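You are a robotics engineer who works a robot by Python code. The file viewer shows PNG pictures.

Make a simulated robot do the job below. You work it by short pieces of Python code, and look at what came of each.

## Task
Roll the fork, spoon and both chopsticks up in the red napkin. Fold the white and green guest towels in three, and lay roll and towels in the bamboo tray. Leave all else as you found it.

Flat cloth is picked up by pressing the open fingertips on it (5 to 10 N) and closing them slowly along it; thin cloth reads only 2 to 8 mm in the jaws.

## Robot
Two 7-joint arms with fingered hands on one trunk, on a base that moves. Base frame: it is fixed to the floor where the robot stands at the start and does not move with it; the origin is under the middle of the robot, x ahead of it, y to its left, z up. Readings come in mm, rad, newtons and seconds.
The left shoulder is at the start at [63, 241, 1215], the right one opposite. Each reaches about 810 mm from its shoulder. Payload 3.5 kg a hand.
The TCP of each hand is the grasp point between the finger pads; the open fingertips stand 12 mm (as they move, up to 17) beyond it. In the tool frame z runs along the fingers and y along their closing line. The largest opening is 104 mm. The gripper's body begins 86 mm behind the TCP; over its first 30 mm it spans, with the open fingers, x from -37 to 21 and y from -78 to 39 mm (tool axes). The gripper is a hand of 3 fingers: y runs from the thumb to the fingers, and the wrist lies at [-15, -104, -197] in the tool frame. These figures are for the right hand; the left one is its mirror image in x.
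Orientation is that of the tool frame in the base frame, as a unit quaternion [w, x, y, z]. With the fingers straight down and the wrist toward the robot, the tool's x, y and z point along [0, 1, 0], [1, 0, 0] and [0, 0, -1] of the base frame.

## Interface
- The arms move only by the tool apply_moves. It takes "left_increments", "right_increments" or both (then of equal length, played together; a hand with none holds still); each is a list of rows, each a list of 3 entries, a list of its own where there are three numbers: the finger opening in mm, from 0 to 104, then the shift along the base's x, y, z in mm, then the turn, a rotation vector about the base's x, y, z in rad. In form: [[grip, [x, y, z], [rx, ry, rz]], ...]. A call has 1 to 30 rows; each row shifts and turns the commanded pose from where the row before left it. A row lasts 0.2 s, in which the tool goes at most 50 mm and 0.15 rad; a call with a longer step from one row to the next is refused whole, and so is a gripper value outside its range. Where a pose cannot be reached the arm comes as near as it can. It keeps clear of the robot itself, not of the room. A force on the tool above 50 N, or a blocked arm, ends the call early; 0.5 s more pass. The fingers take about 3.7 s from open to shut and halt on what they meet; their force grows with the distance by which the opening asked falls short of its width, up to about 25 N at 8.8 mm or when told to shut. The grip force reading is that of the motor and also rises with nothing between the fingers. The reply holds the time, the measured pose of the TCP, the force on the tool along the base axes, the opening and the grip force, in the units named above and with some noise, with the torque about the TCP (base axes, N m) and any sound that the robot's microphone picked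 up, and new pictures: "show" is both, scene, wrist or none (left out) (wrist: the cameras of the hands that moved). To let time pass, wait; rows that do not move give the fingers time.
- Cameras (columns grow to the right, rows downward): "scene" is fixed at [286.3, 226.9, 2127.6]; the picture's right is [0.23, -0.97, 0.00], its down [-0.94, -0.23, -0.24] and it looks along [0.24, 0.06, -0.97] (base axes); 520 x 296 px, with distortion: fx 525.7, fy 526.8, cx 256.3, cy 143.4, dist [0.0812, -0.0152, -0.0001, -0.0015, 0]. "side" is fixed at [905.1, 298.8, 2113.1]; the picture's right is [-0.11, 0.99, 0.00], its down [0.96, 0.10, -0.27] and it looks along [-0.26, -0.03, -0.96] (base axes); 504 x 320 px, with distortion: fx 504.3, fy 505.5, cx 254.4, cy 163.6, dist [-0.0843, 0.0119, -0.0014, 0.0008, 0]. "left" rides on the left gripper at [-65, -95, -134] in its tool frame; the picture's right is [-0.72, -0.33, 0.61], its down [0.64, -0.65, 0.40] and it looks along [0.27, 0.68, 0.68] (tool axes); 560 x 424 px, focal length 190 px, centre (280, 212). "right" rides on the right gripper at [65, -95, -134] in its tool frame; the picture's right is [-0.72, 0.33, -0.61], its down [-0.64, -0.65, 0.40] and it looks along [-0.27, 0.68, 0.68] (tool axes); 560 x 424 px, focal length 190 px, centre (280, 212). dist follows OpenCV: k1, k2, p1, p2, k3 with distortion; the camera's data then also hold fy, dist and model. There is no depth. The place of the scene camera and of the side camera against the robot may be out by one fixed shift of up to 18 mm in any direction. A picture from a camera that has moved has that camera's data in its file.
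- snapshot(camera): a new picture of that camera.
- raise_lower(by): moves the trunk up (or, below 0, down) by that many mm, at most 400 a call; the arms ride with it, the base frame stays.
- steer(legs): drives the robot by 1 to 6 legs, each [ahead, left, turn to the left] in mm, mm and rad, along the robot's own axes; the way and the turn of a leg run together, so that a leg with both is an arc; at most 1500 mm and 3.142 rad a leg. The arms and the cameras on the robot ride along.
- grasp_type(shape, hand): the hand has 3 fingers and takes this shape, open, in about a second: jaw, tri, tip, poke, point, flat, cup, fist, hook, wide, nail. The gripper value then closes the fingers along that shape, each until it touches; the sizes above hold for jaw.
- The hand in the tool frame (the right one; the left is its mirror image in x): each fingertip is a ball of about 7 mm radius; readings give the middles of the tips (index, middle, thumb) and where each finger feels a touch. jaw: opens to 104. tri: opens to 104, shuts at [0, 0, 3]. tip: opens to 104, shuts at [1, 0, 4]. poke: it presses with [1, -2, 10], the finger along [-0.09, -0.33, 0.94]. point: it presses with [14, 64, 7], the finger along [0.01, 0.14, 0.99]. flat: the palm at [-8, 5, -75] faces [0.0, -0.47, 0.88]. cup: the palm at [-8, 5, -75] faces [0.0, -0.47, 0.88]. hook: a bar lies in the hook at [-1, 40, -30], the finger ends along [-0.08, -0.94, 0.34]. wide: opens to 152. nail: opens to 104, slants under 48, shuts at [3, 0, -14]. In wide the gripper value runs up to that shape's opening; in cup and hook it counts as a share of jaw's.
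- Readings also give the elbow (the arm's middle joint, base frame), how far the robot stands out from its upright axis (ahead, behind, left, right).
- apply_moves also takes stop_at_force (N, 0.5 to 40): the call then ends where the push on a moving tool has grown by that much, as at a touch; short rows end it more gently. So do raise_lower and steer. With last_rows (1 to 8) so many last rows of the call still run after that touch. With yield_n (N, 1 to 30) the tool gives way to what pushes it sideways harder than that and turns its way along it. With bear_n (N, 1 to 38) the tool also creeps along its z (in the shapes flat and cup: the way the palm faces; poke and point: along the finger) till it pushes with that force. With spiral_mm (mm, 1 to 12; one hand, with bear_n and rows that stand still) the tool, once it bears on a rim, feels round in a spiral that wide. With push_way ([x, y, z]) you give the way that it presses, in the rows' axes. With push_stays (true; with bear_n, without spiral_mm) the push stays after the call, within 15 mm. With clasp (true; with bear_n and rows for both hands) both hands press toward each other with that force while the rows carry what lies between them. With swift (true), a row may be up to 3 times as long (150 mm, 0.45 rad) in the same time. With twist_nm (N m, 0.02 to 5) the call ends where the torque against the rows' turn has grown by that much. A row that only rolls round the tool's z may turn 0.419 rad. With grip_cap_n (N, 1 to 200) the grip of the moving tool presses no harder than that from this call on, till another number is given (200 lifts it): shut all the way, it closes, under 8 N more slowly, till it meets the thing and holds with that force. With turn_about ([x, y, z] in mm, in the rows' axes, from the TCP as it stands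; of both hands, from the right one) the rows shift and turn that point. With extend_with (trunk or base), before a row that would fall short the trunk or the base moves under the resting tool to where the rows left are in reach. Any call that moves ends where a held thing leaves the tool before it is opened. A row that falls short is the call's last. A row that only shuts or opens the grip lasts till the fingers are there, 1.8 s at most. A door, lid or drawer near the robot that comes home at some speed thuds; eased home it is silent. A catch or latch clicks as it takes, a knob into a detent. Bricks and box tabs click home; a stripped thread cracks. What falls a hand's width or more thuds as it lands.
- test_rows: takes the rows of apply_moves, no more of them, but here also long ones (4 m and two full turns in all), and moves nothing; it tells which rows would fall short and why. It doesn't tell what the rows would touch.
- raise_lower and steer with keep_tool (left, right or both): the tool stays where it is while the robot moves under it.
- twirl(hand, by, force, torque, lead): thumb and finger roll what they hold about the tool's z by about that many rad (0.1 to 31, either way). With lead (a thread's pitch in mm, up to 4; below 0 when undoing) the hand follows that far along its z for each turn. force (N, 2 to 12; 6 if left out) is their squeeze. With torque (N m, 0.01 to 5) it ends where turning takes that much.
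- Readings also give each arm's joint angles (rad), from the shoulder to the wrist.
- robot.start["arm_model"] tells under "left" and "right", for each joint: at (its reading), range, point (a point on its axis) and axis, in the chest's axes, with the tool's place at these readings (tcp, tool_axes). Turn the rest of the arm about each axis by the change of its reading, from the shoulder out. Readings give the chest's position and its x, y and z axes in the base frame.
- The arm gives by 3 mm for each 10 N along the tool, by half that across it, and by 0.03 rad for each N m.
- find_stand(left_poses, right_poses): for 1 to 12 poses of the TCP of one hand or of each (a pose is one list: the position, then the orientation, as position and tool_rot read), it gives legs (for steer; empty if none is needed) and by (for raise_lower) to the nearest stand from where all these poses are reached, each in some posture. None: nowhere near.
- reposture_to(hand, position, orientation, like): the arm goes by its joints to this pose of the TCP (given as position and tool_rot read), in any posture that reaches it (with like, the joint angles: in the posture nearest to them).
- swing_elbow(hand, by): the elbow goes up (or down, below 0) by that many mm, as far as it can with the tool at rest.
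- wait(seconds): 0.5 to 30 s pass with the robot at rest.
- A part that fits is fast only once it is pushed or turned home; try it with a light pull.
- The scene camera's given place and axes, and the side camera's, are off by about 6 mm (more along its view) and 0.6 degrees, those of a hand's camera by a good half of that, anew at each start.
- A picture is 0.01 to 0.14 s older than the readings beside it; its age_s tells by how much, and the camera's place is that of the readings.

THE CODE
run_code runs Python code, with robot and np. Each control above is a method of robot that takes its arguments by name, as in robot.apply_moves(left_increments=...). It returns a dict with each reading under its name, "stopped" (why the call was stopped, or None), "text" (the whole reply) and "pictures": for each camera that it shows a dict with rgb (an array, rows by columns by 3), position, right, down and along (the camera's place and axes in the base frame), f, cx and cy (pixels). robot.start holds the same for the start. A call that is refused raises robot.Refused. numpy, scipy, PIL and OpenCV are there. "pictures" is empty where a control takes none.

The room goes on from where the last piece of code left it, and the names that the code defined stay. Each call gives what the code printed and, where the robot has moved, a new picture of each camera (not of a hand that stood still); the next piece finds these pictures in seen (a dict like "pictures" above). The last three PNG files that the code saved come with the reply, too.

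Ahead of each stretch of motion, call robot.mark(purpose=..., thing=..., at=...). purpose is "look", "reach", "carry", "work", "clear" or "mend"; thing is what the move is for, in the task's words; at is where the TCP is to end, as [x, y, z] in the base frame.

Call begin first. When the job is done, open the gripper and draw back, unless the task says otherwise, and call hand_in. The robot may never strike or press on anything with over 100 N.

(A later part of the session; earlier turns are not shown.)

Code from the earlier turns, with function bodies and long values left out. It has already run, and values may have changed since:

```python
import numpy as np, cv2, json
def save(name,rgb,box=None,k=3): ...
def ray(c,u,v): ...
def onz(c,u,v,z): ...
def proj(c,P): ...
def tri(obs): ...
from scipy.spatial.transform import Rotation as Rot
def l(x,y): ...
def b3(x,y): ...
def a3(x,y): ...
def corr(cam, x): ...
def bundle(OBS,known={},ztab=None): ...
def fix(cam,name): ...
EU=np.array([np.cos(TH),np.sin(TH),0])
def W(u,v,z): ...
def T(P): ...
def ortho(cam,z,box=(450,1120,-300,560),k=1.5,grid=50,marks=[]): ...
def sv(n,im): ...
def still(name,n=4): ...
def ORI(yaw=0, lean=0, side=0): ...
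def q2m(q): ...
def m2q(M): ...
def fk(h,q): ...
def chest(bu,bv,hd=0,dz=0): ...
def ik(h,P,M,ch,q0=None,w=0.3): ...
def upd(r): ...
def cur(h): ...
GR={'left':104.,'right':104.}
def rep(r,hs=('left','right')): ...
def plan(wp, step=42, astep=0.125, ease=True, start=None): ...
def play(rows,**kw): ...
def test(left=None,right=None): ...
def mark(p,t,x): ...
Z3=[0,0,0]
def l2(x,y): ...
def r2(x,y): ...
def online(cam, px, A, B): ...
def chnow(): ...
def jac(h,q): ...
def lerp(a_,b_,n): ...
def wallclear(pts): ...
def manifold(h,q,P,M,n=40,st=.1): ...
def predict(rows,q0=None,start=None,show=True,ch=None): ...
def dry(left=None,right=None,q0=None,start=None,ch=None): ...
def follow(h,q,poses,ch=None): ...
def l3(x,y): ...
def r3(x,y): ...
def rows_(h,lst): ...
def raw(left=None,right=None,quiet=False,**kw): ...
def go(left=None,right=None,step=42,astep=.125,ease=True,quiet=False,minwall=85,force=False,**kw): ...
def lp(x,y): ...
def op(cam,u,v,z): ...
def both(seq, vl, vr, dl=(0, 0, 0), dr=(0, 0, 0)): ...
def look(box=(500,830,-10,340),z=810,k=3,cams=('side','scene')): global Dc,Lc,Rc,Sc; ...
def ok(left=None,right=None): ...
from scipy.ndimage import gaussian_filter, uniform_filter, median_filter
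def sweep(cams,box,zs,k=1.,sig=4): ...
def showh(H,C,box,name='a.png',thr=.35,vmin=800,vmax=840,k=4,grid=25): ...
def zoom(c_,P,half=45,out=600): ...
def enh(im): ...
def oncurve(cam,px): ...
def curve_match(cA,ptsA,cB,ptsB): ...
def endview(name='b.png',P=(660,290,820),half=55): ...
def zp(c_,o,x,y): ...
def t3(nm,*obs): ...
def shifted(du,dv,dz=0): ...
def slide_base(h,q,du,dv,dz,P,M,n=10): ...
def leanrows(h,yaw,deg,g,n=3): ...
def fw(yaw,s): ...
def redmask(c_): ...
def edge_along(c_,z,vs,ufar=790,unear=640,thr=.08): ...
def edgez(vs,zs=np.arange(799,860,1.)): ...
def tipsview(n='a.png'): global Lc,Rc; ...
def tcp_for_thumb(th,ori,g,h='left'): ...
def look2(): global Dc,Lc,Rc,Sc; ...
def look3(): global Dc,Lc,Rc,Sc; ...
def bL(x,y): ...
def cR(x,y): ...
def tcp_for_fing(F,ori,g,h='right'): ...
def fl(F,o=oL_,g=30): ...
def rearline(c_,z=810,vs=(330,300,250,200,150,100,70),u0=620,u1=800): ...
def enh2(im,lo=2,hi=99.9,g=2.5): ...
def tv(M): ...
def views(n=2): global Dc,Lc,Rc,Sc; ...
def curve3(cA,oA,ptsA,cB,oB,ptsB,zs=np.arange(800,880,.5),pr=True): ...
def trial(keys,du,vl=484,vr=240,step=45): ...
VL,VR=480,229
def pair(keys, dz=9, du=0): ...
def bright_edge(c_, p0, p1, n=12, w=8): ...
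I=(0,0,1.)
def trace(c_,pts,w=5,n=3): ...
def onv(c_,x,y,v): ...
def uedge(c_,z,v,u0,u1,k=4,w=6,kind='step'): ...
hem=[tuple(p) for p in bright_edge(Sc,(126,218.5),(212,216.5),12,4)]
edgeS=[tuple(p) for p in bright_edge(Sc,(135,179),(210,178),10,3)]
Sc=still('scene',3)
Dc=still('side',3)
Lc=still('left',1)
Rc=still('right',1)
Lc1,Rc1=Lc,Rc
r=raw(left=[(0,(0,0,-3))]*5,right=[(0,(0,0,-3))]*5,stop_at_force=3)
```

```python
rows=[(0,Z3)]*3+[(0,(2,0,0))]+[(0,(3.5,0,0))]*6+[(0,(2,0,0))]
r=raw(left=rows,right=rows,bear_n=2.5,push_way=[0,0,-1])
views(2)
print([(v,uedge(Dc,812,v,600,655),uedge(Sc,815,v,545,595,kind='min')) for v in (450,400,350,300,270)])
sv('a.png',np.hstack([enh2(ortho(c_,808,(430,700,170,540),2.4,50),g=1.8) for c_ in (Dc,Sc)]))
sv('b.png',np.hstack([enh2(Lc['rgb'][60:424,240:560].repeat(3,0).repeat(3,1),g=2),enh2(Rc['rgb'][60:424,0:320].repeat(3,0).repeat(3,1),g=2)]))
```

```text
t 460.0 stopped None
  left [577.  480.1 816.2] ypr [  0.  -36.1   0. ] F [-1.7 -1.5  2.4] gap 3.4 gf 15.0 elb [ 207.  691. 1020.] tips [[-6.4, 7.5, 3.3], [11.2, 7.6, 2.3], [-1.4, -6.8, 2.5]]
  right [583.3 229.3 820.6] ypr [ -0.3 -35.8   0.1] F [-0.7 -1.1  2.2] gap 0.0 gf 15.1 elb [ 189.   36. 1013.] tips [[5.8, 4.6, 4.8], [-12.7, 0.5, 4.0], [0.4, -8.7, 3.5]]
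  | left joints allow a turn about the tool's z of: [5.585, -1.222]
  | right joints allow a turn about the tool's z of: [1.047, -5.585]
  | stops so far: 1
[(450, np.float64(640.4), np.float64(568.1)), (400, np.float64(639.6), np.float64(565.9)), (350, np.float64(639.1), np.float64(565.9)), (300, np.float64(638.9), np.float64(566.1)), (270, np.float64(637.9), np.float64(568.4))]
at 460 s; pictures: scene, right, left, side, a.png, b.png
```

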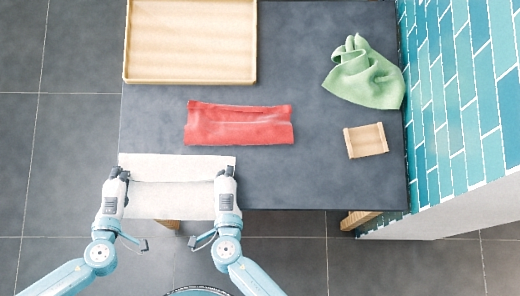

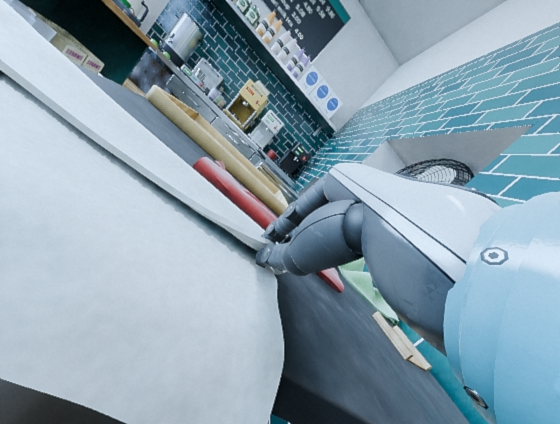

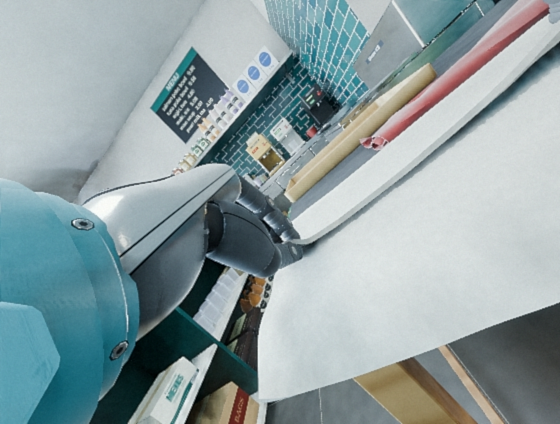

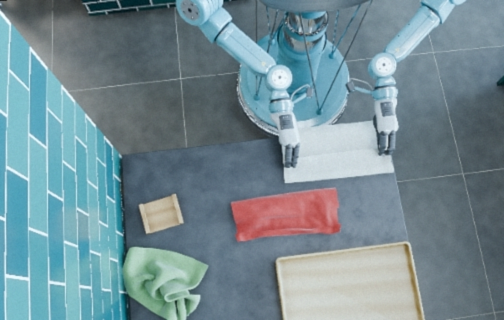

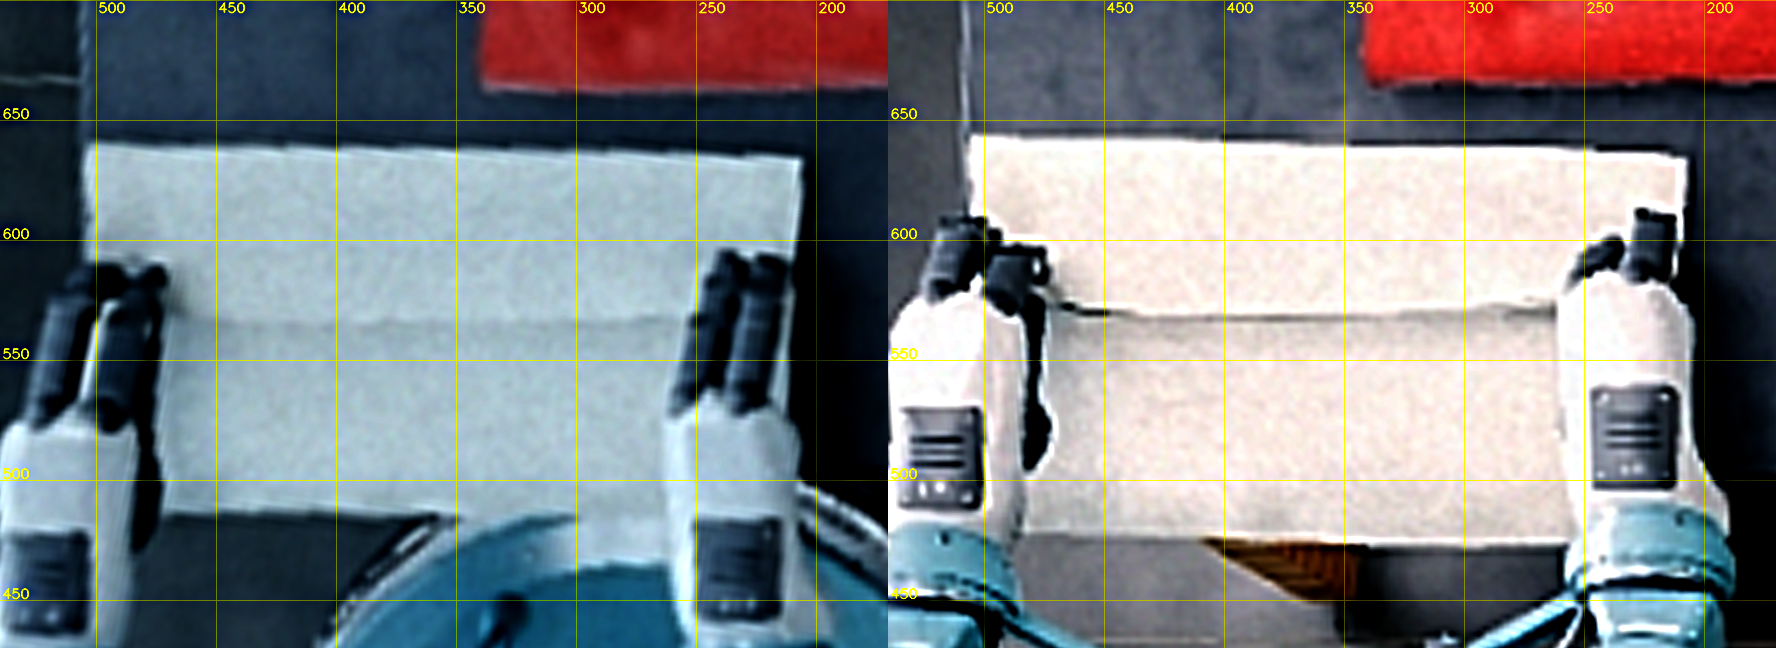

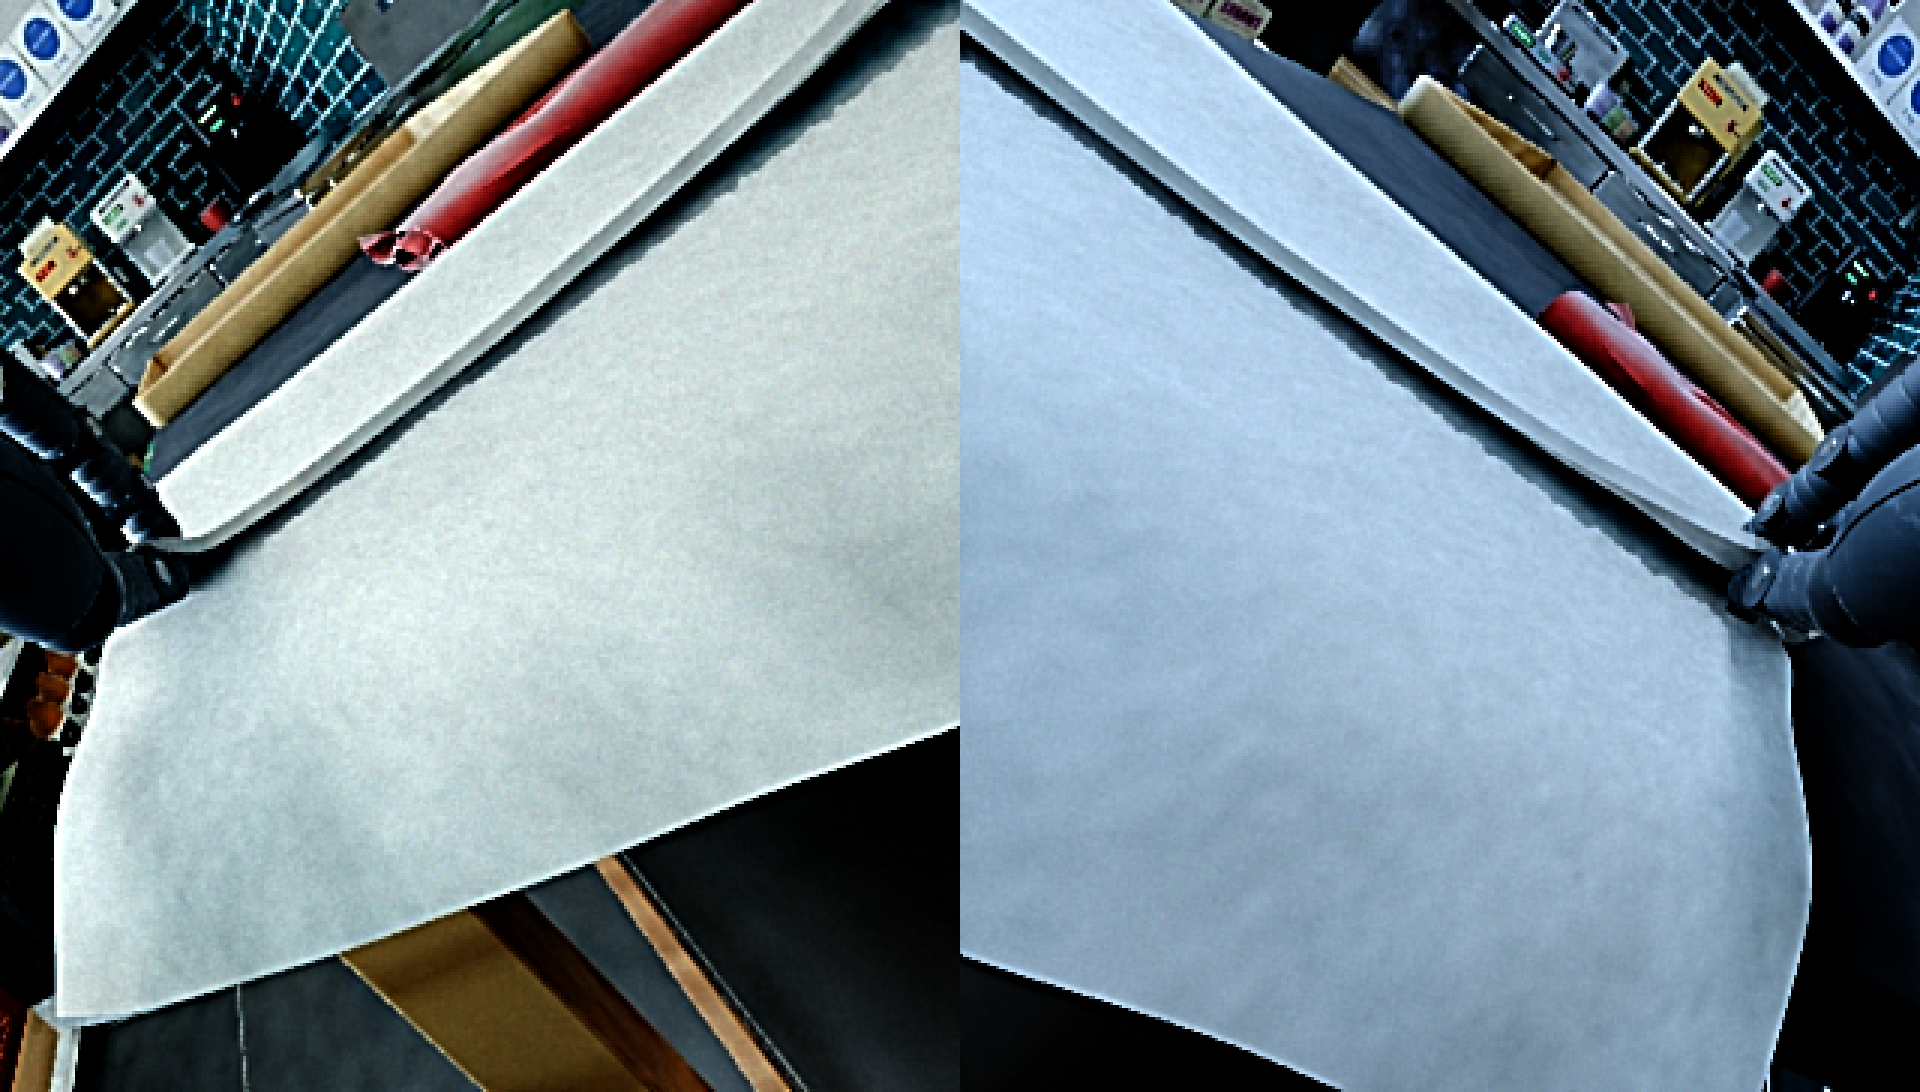

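```python
hem=[tuple(p) for p in bright_edge(Sc,(126,219),(212,220),12,4)]
print('hem L');curve3(Lc,I,trace(Lc,[(265,401),(330,386),(400,363),(480,333),(556,302)],4,1),Sc,I,hem,zs=np.arange(740,810,.5))
print('hem R');curve3(Rc,I,trace(Rc,[(3,380),(60,398),(120,421)],4,1),Sc,I,hem,zs=np.arange(740,810,.5))
mark('clear','white guest towel',(460,VR,835))
r=raw(left=[(0,(-1,0,4)),(8,(-1,0,3)),(14,(-2,0,2)),(18,(-3,0,1))],right=[(0,(-1,0,2)),(8,(-1,0,2)),(14,(-2,0,1)),(18,(-3,0,1))],quiet=True)
r=go(left=[((540,VL,831),None,22),((490,VL,834),(0,-44,0),40),((450,VL,825),(0,-50,0),45)],right=[((542,VR,832),None,22),((490,VR,834),(0,-44,0),40),((450,VR,825),(0,-50,0),45)],step=20,astep=.08)
views(2)
print([(v,uedge(Dc,812,v,600,655),uedge(Sc,812,v,545,595,kind='min')) for v in (495,450,400,350,300,270,220)])
sv('a.png',np.hstack([enh2(ortho(c_,808,(430,700,170,540),2.4,50),g=1.8) for c_ in (Dc,Sc)]))
sv('b.png',np.hstack([enh2(Lc['rgb'][0:364,240:560].repeat(3,0).repeat(3,1),g=2),enh2(Rc['rgb'][0:364,0:320].repeat(3,0).repeat(3,1),g=2)]))
```

```text
hem L
(np.float64(265.2698314080385), np.float64(402.16926943483355)) [468.9 492.4 809.5] 8.33
(np.float64(329.4693394087502), np.float64(384.38494602663116)) [479.7 475.2 788.5] 0.05
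(np.float64(399.1924160843467), np.float64(360.8464428915912)) [479.1 443.5 784.5] 0.06
(np.float64(478.9424852062671), np.float64(330.40738308633223)) [478.3 413.5 782.5] 0.06
(556, 302) [476.8 391.  782. ] 0.1
hem R
(np.float64(3.2107919575559674), np.float64(379.3324921344061)) [474.7 302.2 779.5] 0.01
(np.float64(60.14317440465298), np.float64(397.6265015530792)) [476.  287.  777.5] 0.12
(120, 421) [476.3 266.5 776. ] 0.1
  pred left wall 745 err 0.1 minelbz 1014 minwrz 872 lim j1 0.83 elb [ 126.  712. 1014.] q [ 0.05  0.47 -1.17  1.58 -1.53 -1.16  2.02]
  pred right wall 408 err 0.1 minelbz 1011 minwrz 872 lim j1 0.78 elb [  99.   11. 1012.] q [-0.05  0.44 -1.02  1.58 -1.63 -1.04  2.03]
t 463.6 stopped None
  left [449.3 479.6 825.4] ypr [ -0.1 -49.7  -0.1] F [-0.6 -2.1 -0.8] gap 42.9 gf 0.0 elb [ 126.  713. 1015.] tips [[-6.0, 30.0, 3.4], [11.2, 29.9, 4.5], [-0.4, -29.9, 3.0]]
  right [449.8 229.7 824.8] ypr [  0.  -50.2   0.3] F [ 0.7 -1.1  0.5] gap 44.5 gf 0.0 elb [ 101.   10. 1012.] tips [[5.8, 29.5, 4.4], [-10.5, 28.7, 4.2], [-0.9, -30.7, 2.8]]
  | left joints allow a turn about the tool's z of: [5.061, -1.571]
  | right joints allow a turn about the tool's z of: [1.396, -5.061]
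  | stops so far: 1
[(495, np.float64(629.4), np.float64(556.1)), (450, np.float64(631.9), np.float64(558.1)), (400, np.float64(634.6), np.float64(560.4)), (350, np.float64(635.6), np.float64(561.4)), (300, np.float64(636.6), np.float64(563.6)), (270, np.float64(636.4), np.float64(563.6)), (220, np.float64(635.9), np.float64(563.4))]
at 464 s; pictures: scene, right, left, side, a.png, b.png
```

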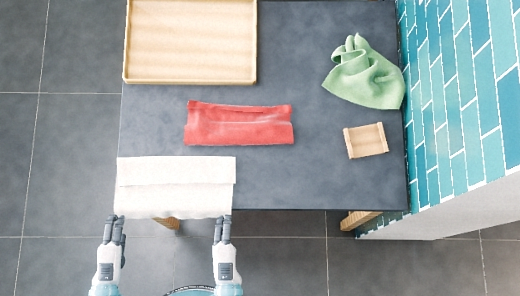

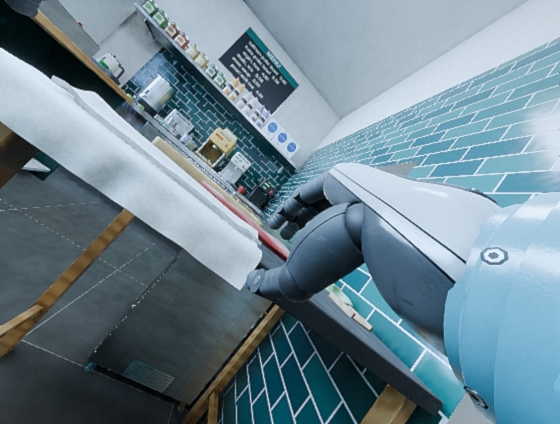

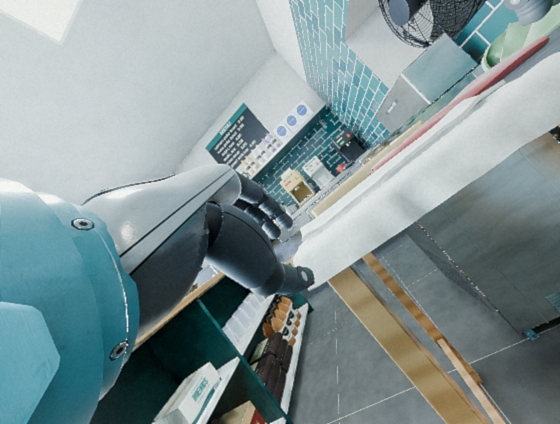

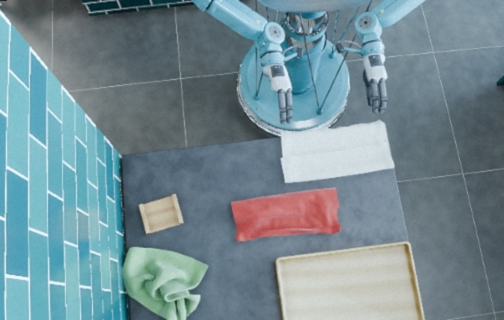

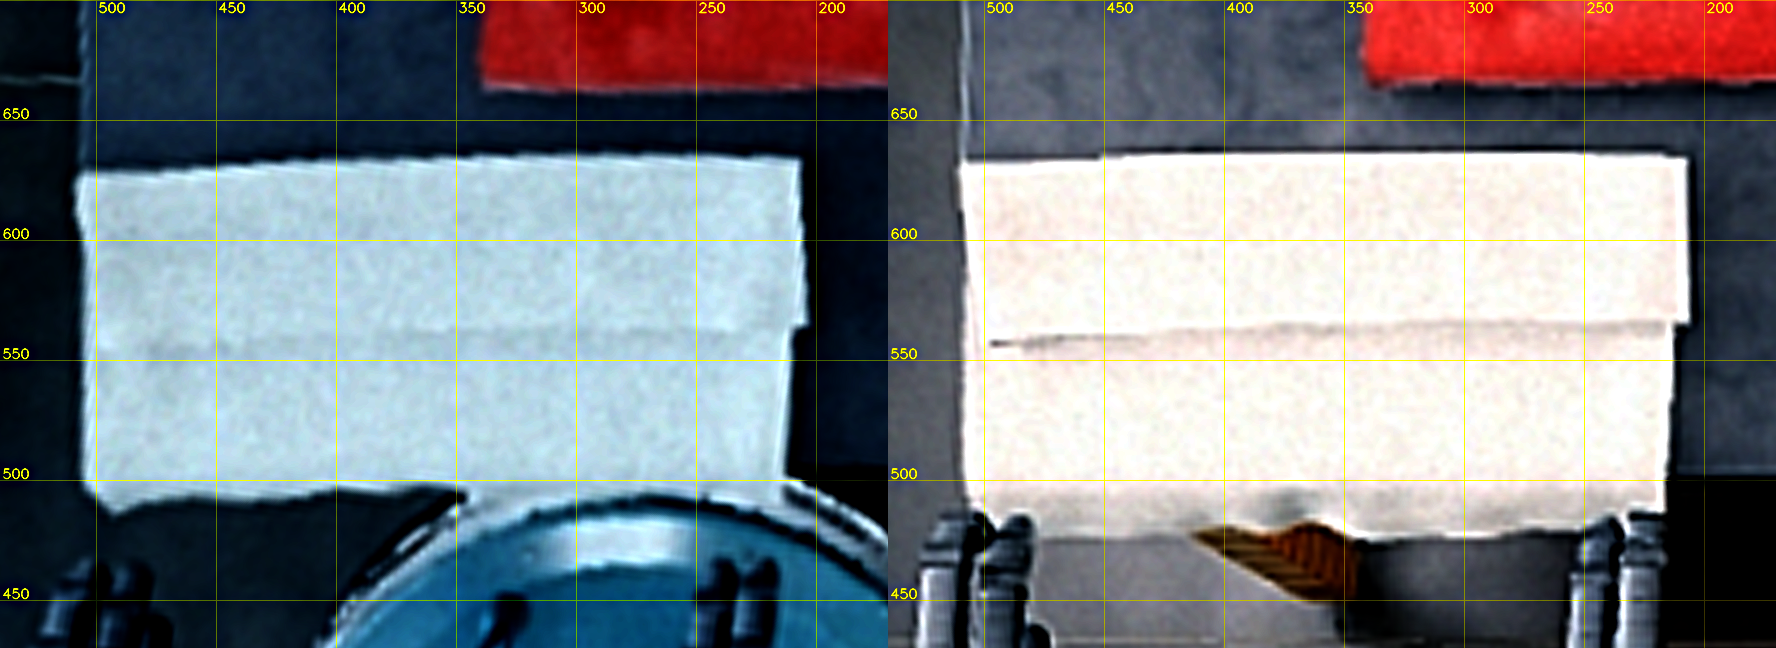

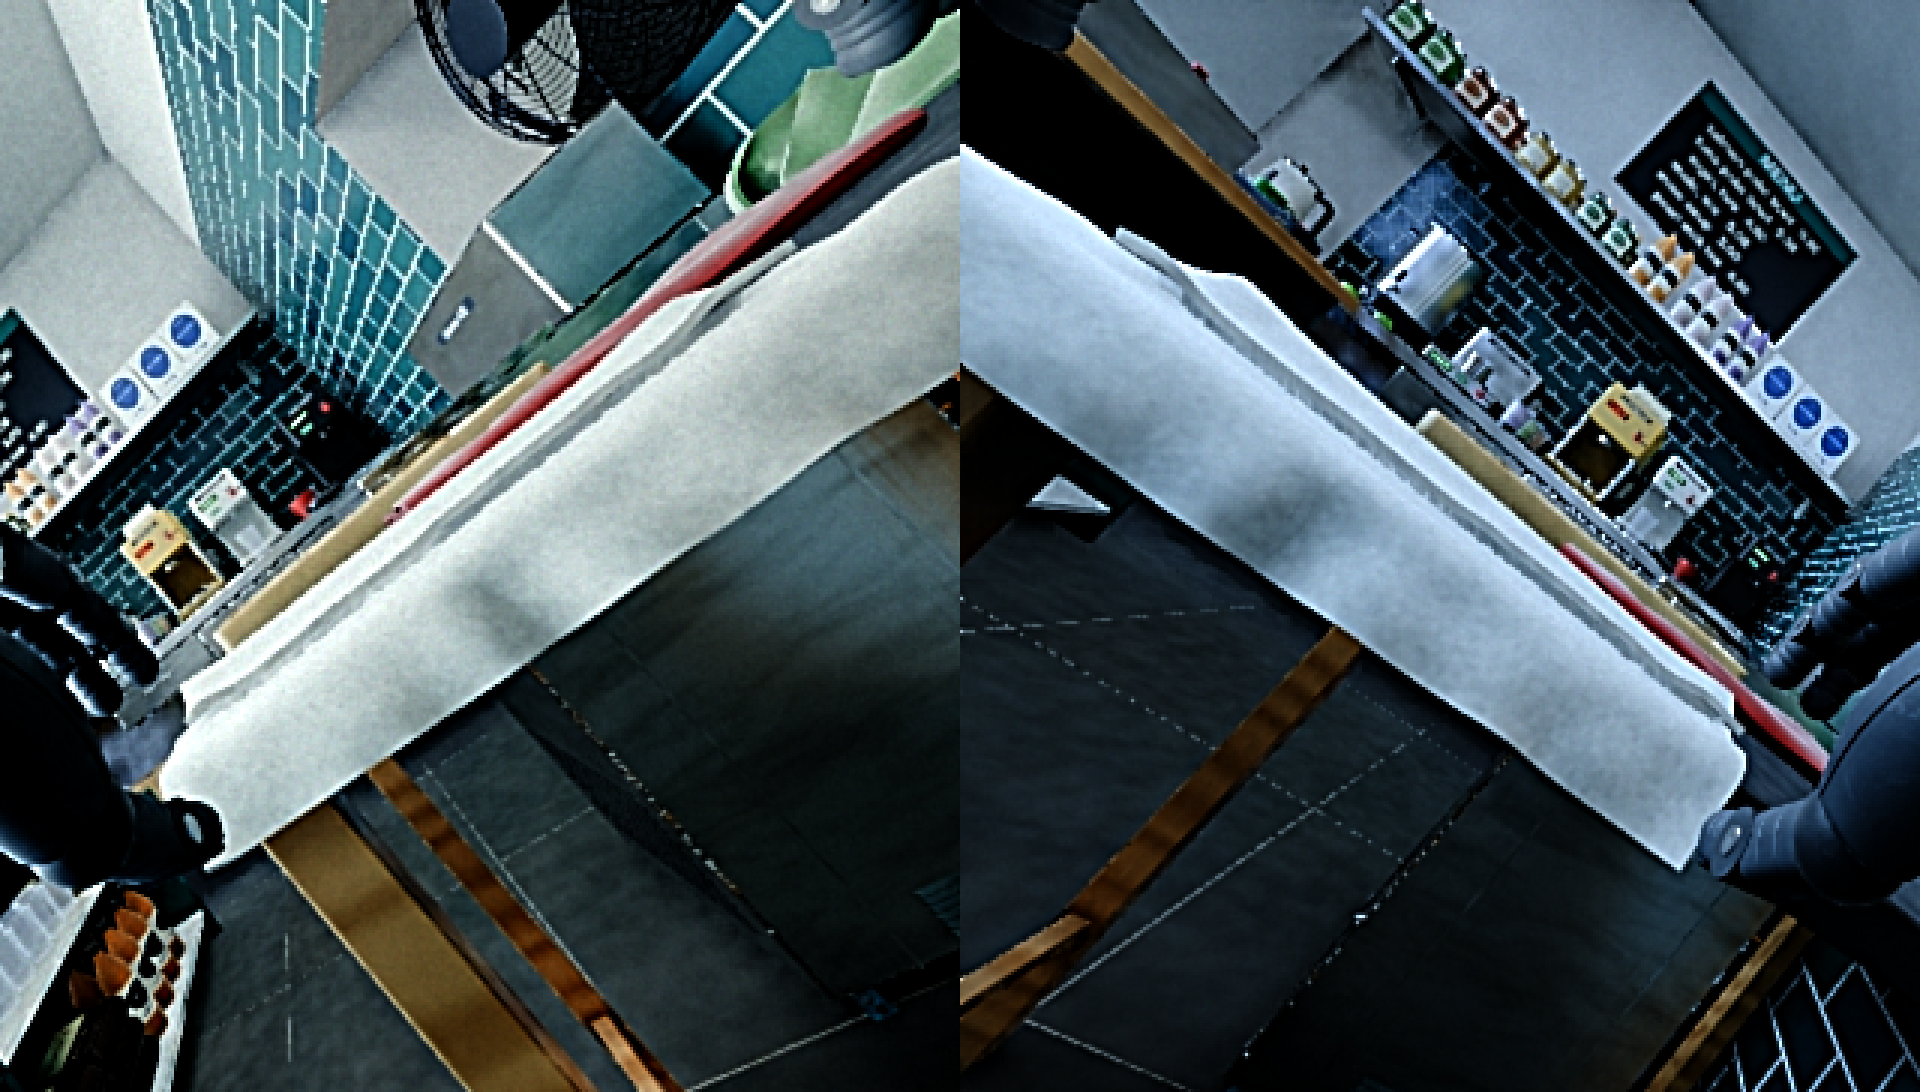

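```python
hem=[tuple(p) for p in bright_edge(Sc,(126,218.5),(212,218),12,4)]
print('hem L');curve3(Lc,I,trace(Lc,[(330,281),(365,257),(420,221),(480,176),(550,130)],4,1),Sc,I,hem,zs=np.arange(740,810,.5))
print('hem R');curve3(Rc,I,trace(Rc,[(10,129),(100,194),(160,235),(200,262),(225,280)],4,1),Sc,I,hem,zs=np.arange(740,810,.5))
def onu(c_,x,y,u):
    p,rr=ray(c_,x,y);t=(u-p@EU)/(rr@EU);return T(p+t*rr)
for u in (476,482,488): print(u,onu(Lc,308,290,u).round(1),onu(Rc,240,290,u).round(1))
t3('BR',(Rc,240,290),(Rc1,202,412));t3('BL',(Lc,308,290),(Lc1,320,401))
print(T(Lc['position']),T(Rc['position']))
# table edge as seen on the right
for p in [(262,247),(350,325),(440,402),(437,414),(330,320),(400,380)]: print(p,onu(Rc,*p,502).round(1))
```

```text
hem L
(np.float64(328.58617911112117), np.float64(278.93817787038506)) [479.8 480.7 771. ] 0.1
(np.float64(363.9046816506112), np.float64(255.32659696621158)) [481.3 437.2 770. ] 0.23
(np.float64(418.14), np.float64(218.52)) [483.4 378.1 769. ] 0.15
(np.float64(479.9450822113339), np.float64(175.9164294520299)) [479.8 323.  770.5] 0.15
(550, 130) [483.3 268.8 768. ] 0.15
hem R
(np.float64(10.292745276922178), np.float64(128.59466038580007)) [481.2 435.3 771. ] 0.23
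(np.float64(101.24121911105622), np.float64(192.1835817886982)) [485.5 367.4 769. ] 0.2
(np.float64(161.062998424502), np.float64(233.42518751925627)) [480.  309.1 771. ] 0.14
(np.float64(200.116860945169), np.float64(261.8376931317097)) [482.4 265.  769. ] 0.38
(225, 280) [473.2 236.1 771.5] 12.03
476 [476. 505. 775.] [476.  216.1 770.7]
482 [482.  507.7 772.9] [482.  213.8 768.5]
488 [488.  510.4 770.9] [488.  211.4 766.3]
BR [467.8 224.2 772.2] [4.9, 4.9]
BL [466.1 499.4 777.8] [1.3, 1.3]
[283.32 419.36 841.14] [287.09 290.69 839.64]
(262, 247) [502.  219.2 815.6]
(350, 325) [502.   43.6 807.1]
(440, 402) [ 502.  -228.   797.5]
(437, 414) [ 502.  -240.2  777.4]
(330, 320) [502.   76.8 795.9]
(400, 380) [ 502.  -107.7  786.9]
at 464 s; pictures: none, as the robot has not moved
```

```python
VL,VR=486,235
def thumbs(keys,vl=None,vr=None):
    vl=vl or VL;vr=VR if vr is None else vr
    return ([(tuple(tcp_for_thumb((u,vl,z),(0,l,0),g)),(0,l,0),g) for u,z,l,g in keys],[(tuple(tcp_for_thumb((u,vr,z),(0,l,0),g)),(0,l,0),g) for u,z,l,g in keys])
L_,R_=thumbs([(436,765,-58,62),(460,750,-60,62),(502,750,-60,62)])
for w in L_: print(np.round(w[0],1), 'fingers',T(W(*w[0])+ORI(*w[1])@np.array([0,w[2]/2+7.2,3.8])).round(1))
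mark('reach','white guest towel',R_[-1][0])
r=go(left=L_,right=R_,step=16,astep=.07,stop_at_force=None) if False else go(left=L_,right=R_,step=16,astep=.07)
views(1)
sv('b.png',np.hstack([enh2(zoom(Lc,(485,VL,780),70,900)[0],g=1.2),enh2(zoom(Rc,(485,VR,780),70,900)[0],g=1.2)]))
```

```text
[454.1 486.  799.7] fingers [477.6 486.  830. ]
[476.9 486.  785.3] fingers [499.3 486.  816.5]
[518.9 486.  785.3] fingers [541.3 486.  816.5]
  pred left wall 764 err 0.3 minelbz 1001 minwrz 793 lim j6 0.55 elb [ 183.  648. 1003.] q [ 0.25  0.26 -1.22  0.96 -1.73 -1.24  2.45]
  pred right wall 449 err 0.3 minelbz 998 minwrz 793 lim j6 0.54 elb [170.  78. 999.] q [ 0.2   0.22 -1.1   0.95 -1.85 -1.18  2.46]
t 465.7 stopped None
  left [519.2 486.3 784.6] ypr [  0.3 -60.1  -0.2] F [-1.6 -2.  -1. ] gap 60.0 gf 0.1 elb [ 183.  647. 1003.] tips [[-6.2, 38.3, 4.2], [10.9, 37.8, 4.1], [1.2, -38.6, 2.7]]
  right [519.2 235.1 785.4] ypr [  0.  -60.2  -0.1] F [ 0.7 -1.8  0.6] gap 61.2 gf 0.0 elb [ 171.   79. 1000.] tips [[6.6, 37.6, 3.9], [-10.8, 37.8, 4.4], [-0.4, -38.9, 3.4]]
  | left joints allow a turn about the tool's z of: [1.571, -1.047]
  | right joints allow a turn about the tool's z of: [1.047, -1.396]
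  | stops so far: 1
at 466 s; pictures: scene, right, left, side, b.png
```

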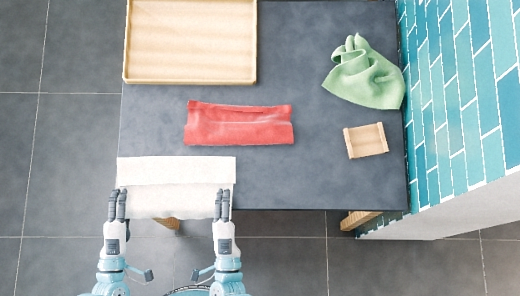

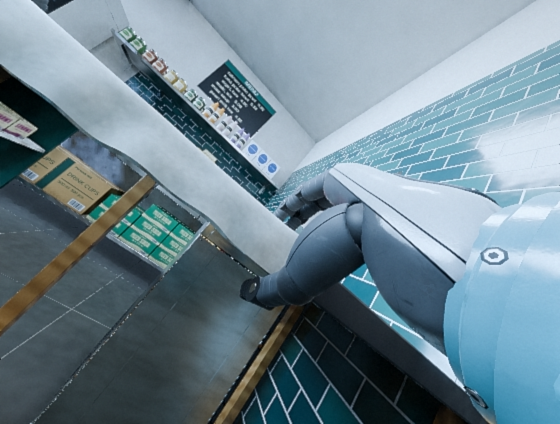

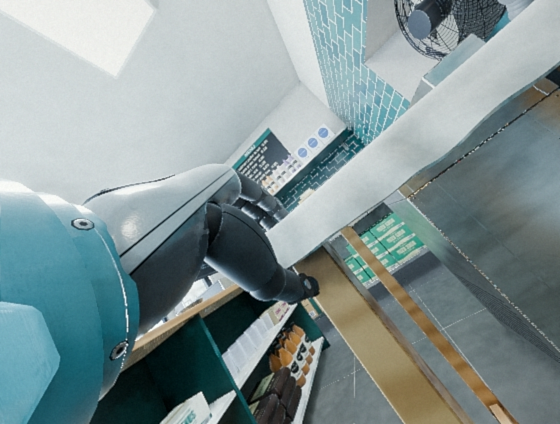

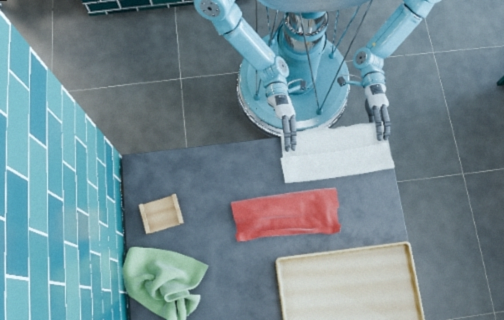

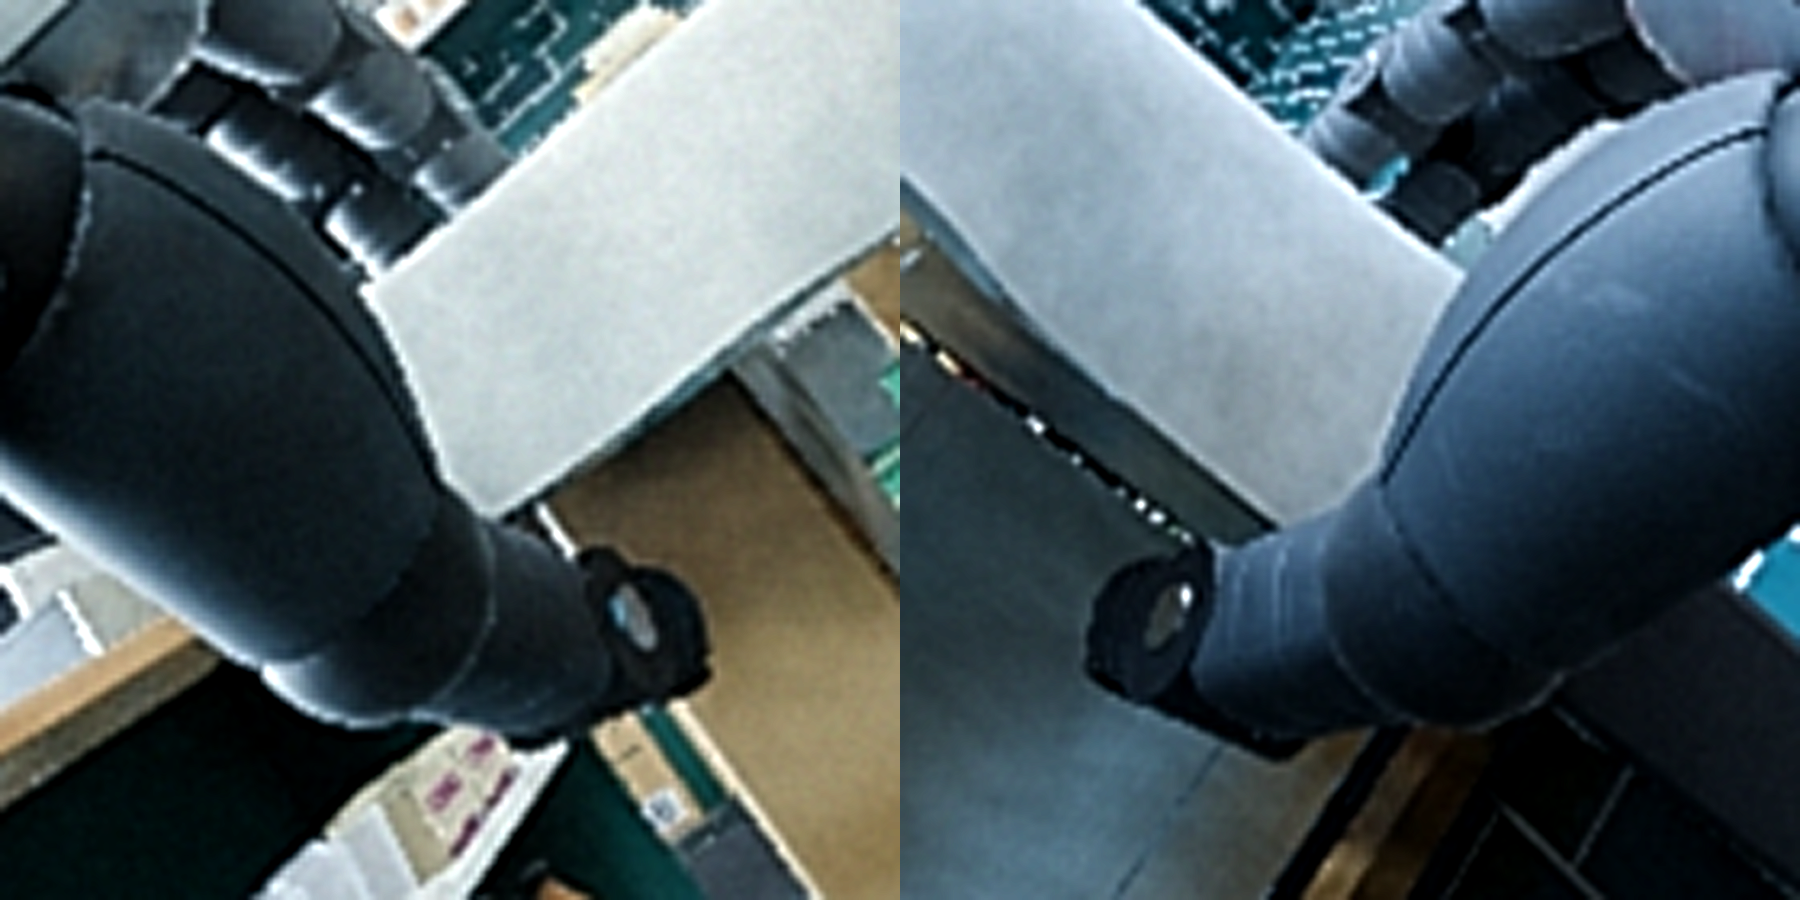

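```python
L_,R_=thumbs([(498,760,-60,58),(489,771,-60,50),(483,784,-60,42),(481,796,-60,34)])
for w in L_: print(np.round(w[0],1), 'fingers',T(W(*w[0])+ORI(*w[1])@np.array([0,w[2]/2+7.2,3.8])).round(1))
# rows with the opening following the path
def rows_lin(h,wps,n=3):
    P,M=cur(h);g0=GR[h];out=[]
    for (x,o,g) in wps:
        P2=W(*x);M2=ORI(*o);rv=Rot.from_matrix(M2@M.T).as_rotvec()
        for i in range(n): out.append([float(g0+(g-g0)*(i+1)/n),((P2-P)/n).round(2).tolist(),(rv/n).round(5).tolist()])
        P,M,g0=P2,M2,g
    return out
def lin(left=None,right=None,n=3,quiet=False,**kw):
    rows={h+'_increments':rows_lin(h,w,n) for h,w in(('left',left),('right',right)) if w}
    r=play(rows,**kw)
    if not quiet: rep(r,[k.split('_')[0] for k in rows])
    return r
r=lin(L_,R_,2)
views(1)
sv('b.png',np.hstack([enh2(zoom(Lc,(480,VL,805),70,900)[0],g=1.2),enh2(zoom(Rc,(480,VR,805),70,900)[0],g=1.2)]))
sv('a.png',np.hstack([enh2(ortho(c_,808,(430,700,170,540),2.4,50),g=1.8) for c_ in (Dc,Sc)]))
```

```text
[513.9 486.  793.5] fingers [535.3 486.  823. ]
[502.9 486.  801.1] fingers [522.3 486.  827.1]
[494.9 486.  810.6] fingers [512.3 486.  833.1]
[490.9 486.  819.2] fingers [506.3 486.  838.2]
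t 467.8 stopped None
  left [490.6 485.9 819.6] ypr [  0.3 -60.   -0.2] F [-0.8 -2.2 -2.1] gap 32.9 gf 0.1 elb [ 157.  684. 1007.] tips [[-6.3, 22.2, 3.9], [11.5, 24.1, 3.8], [0.7, -23.1, 3.2]]
  right [491.4 234.8 819.4] ypr [  0.1 -60.2  -0.2] F [ 0.6 -1.5  0.5] gap 32.9 gf 0.0 elb [ 140.   44. 1002.] tips [[6.3, 23.8, 4.0], [-10.9, 23.2, 3.8], [0.0, -23.8, 3.8]]
  | left joints allow a turn about the tool's z of: [1.396, -1.571]
  | right joints allow a turn about the tool's z of: [1.222, -1.222]
  | stops so far: 1
at 468 s; pictures: scene, right, left, side, b.png, a.png
```

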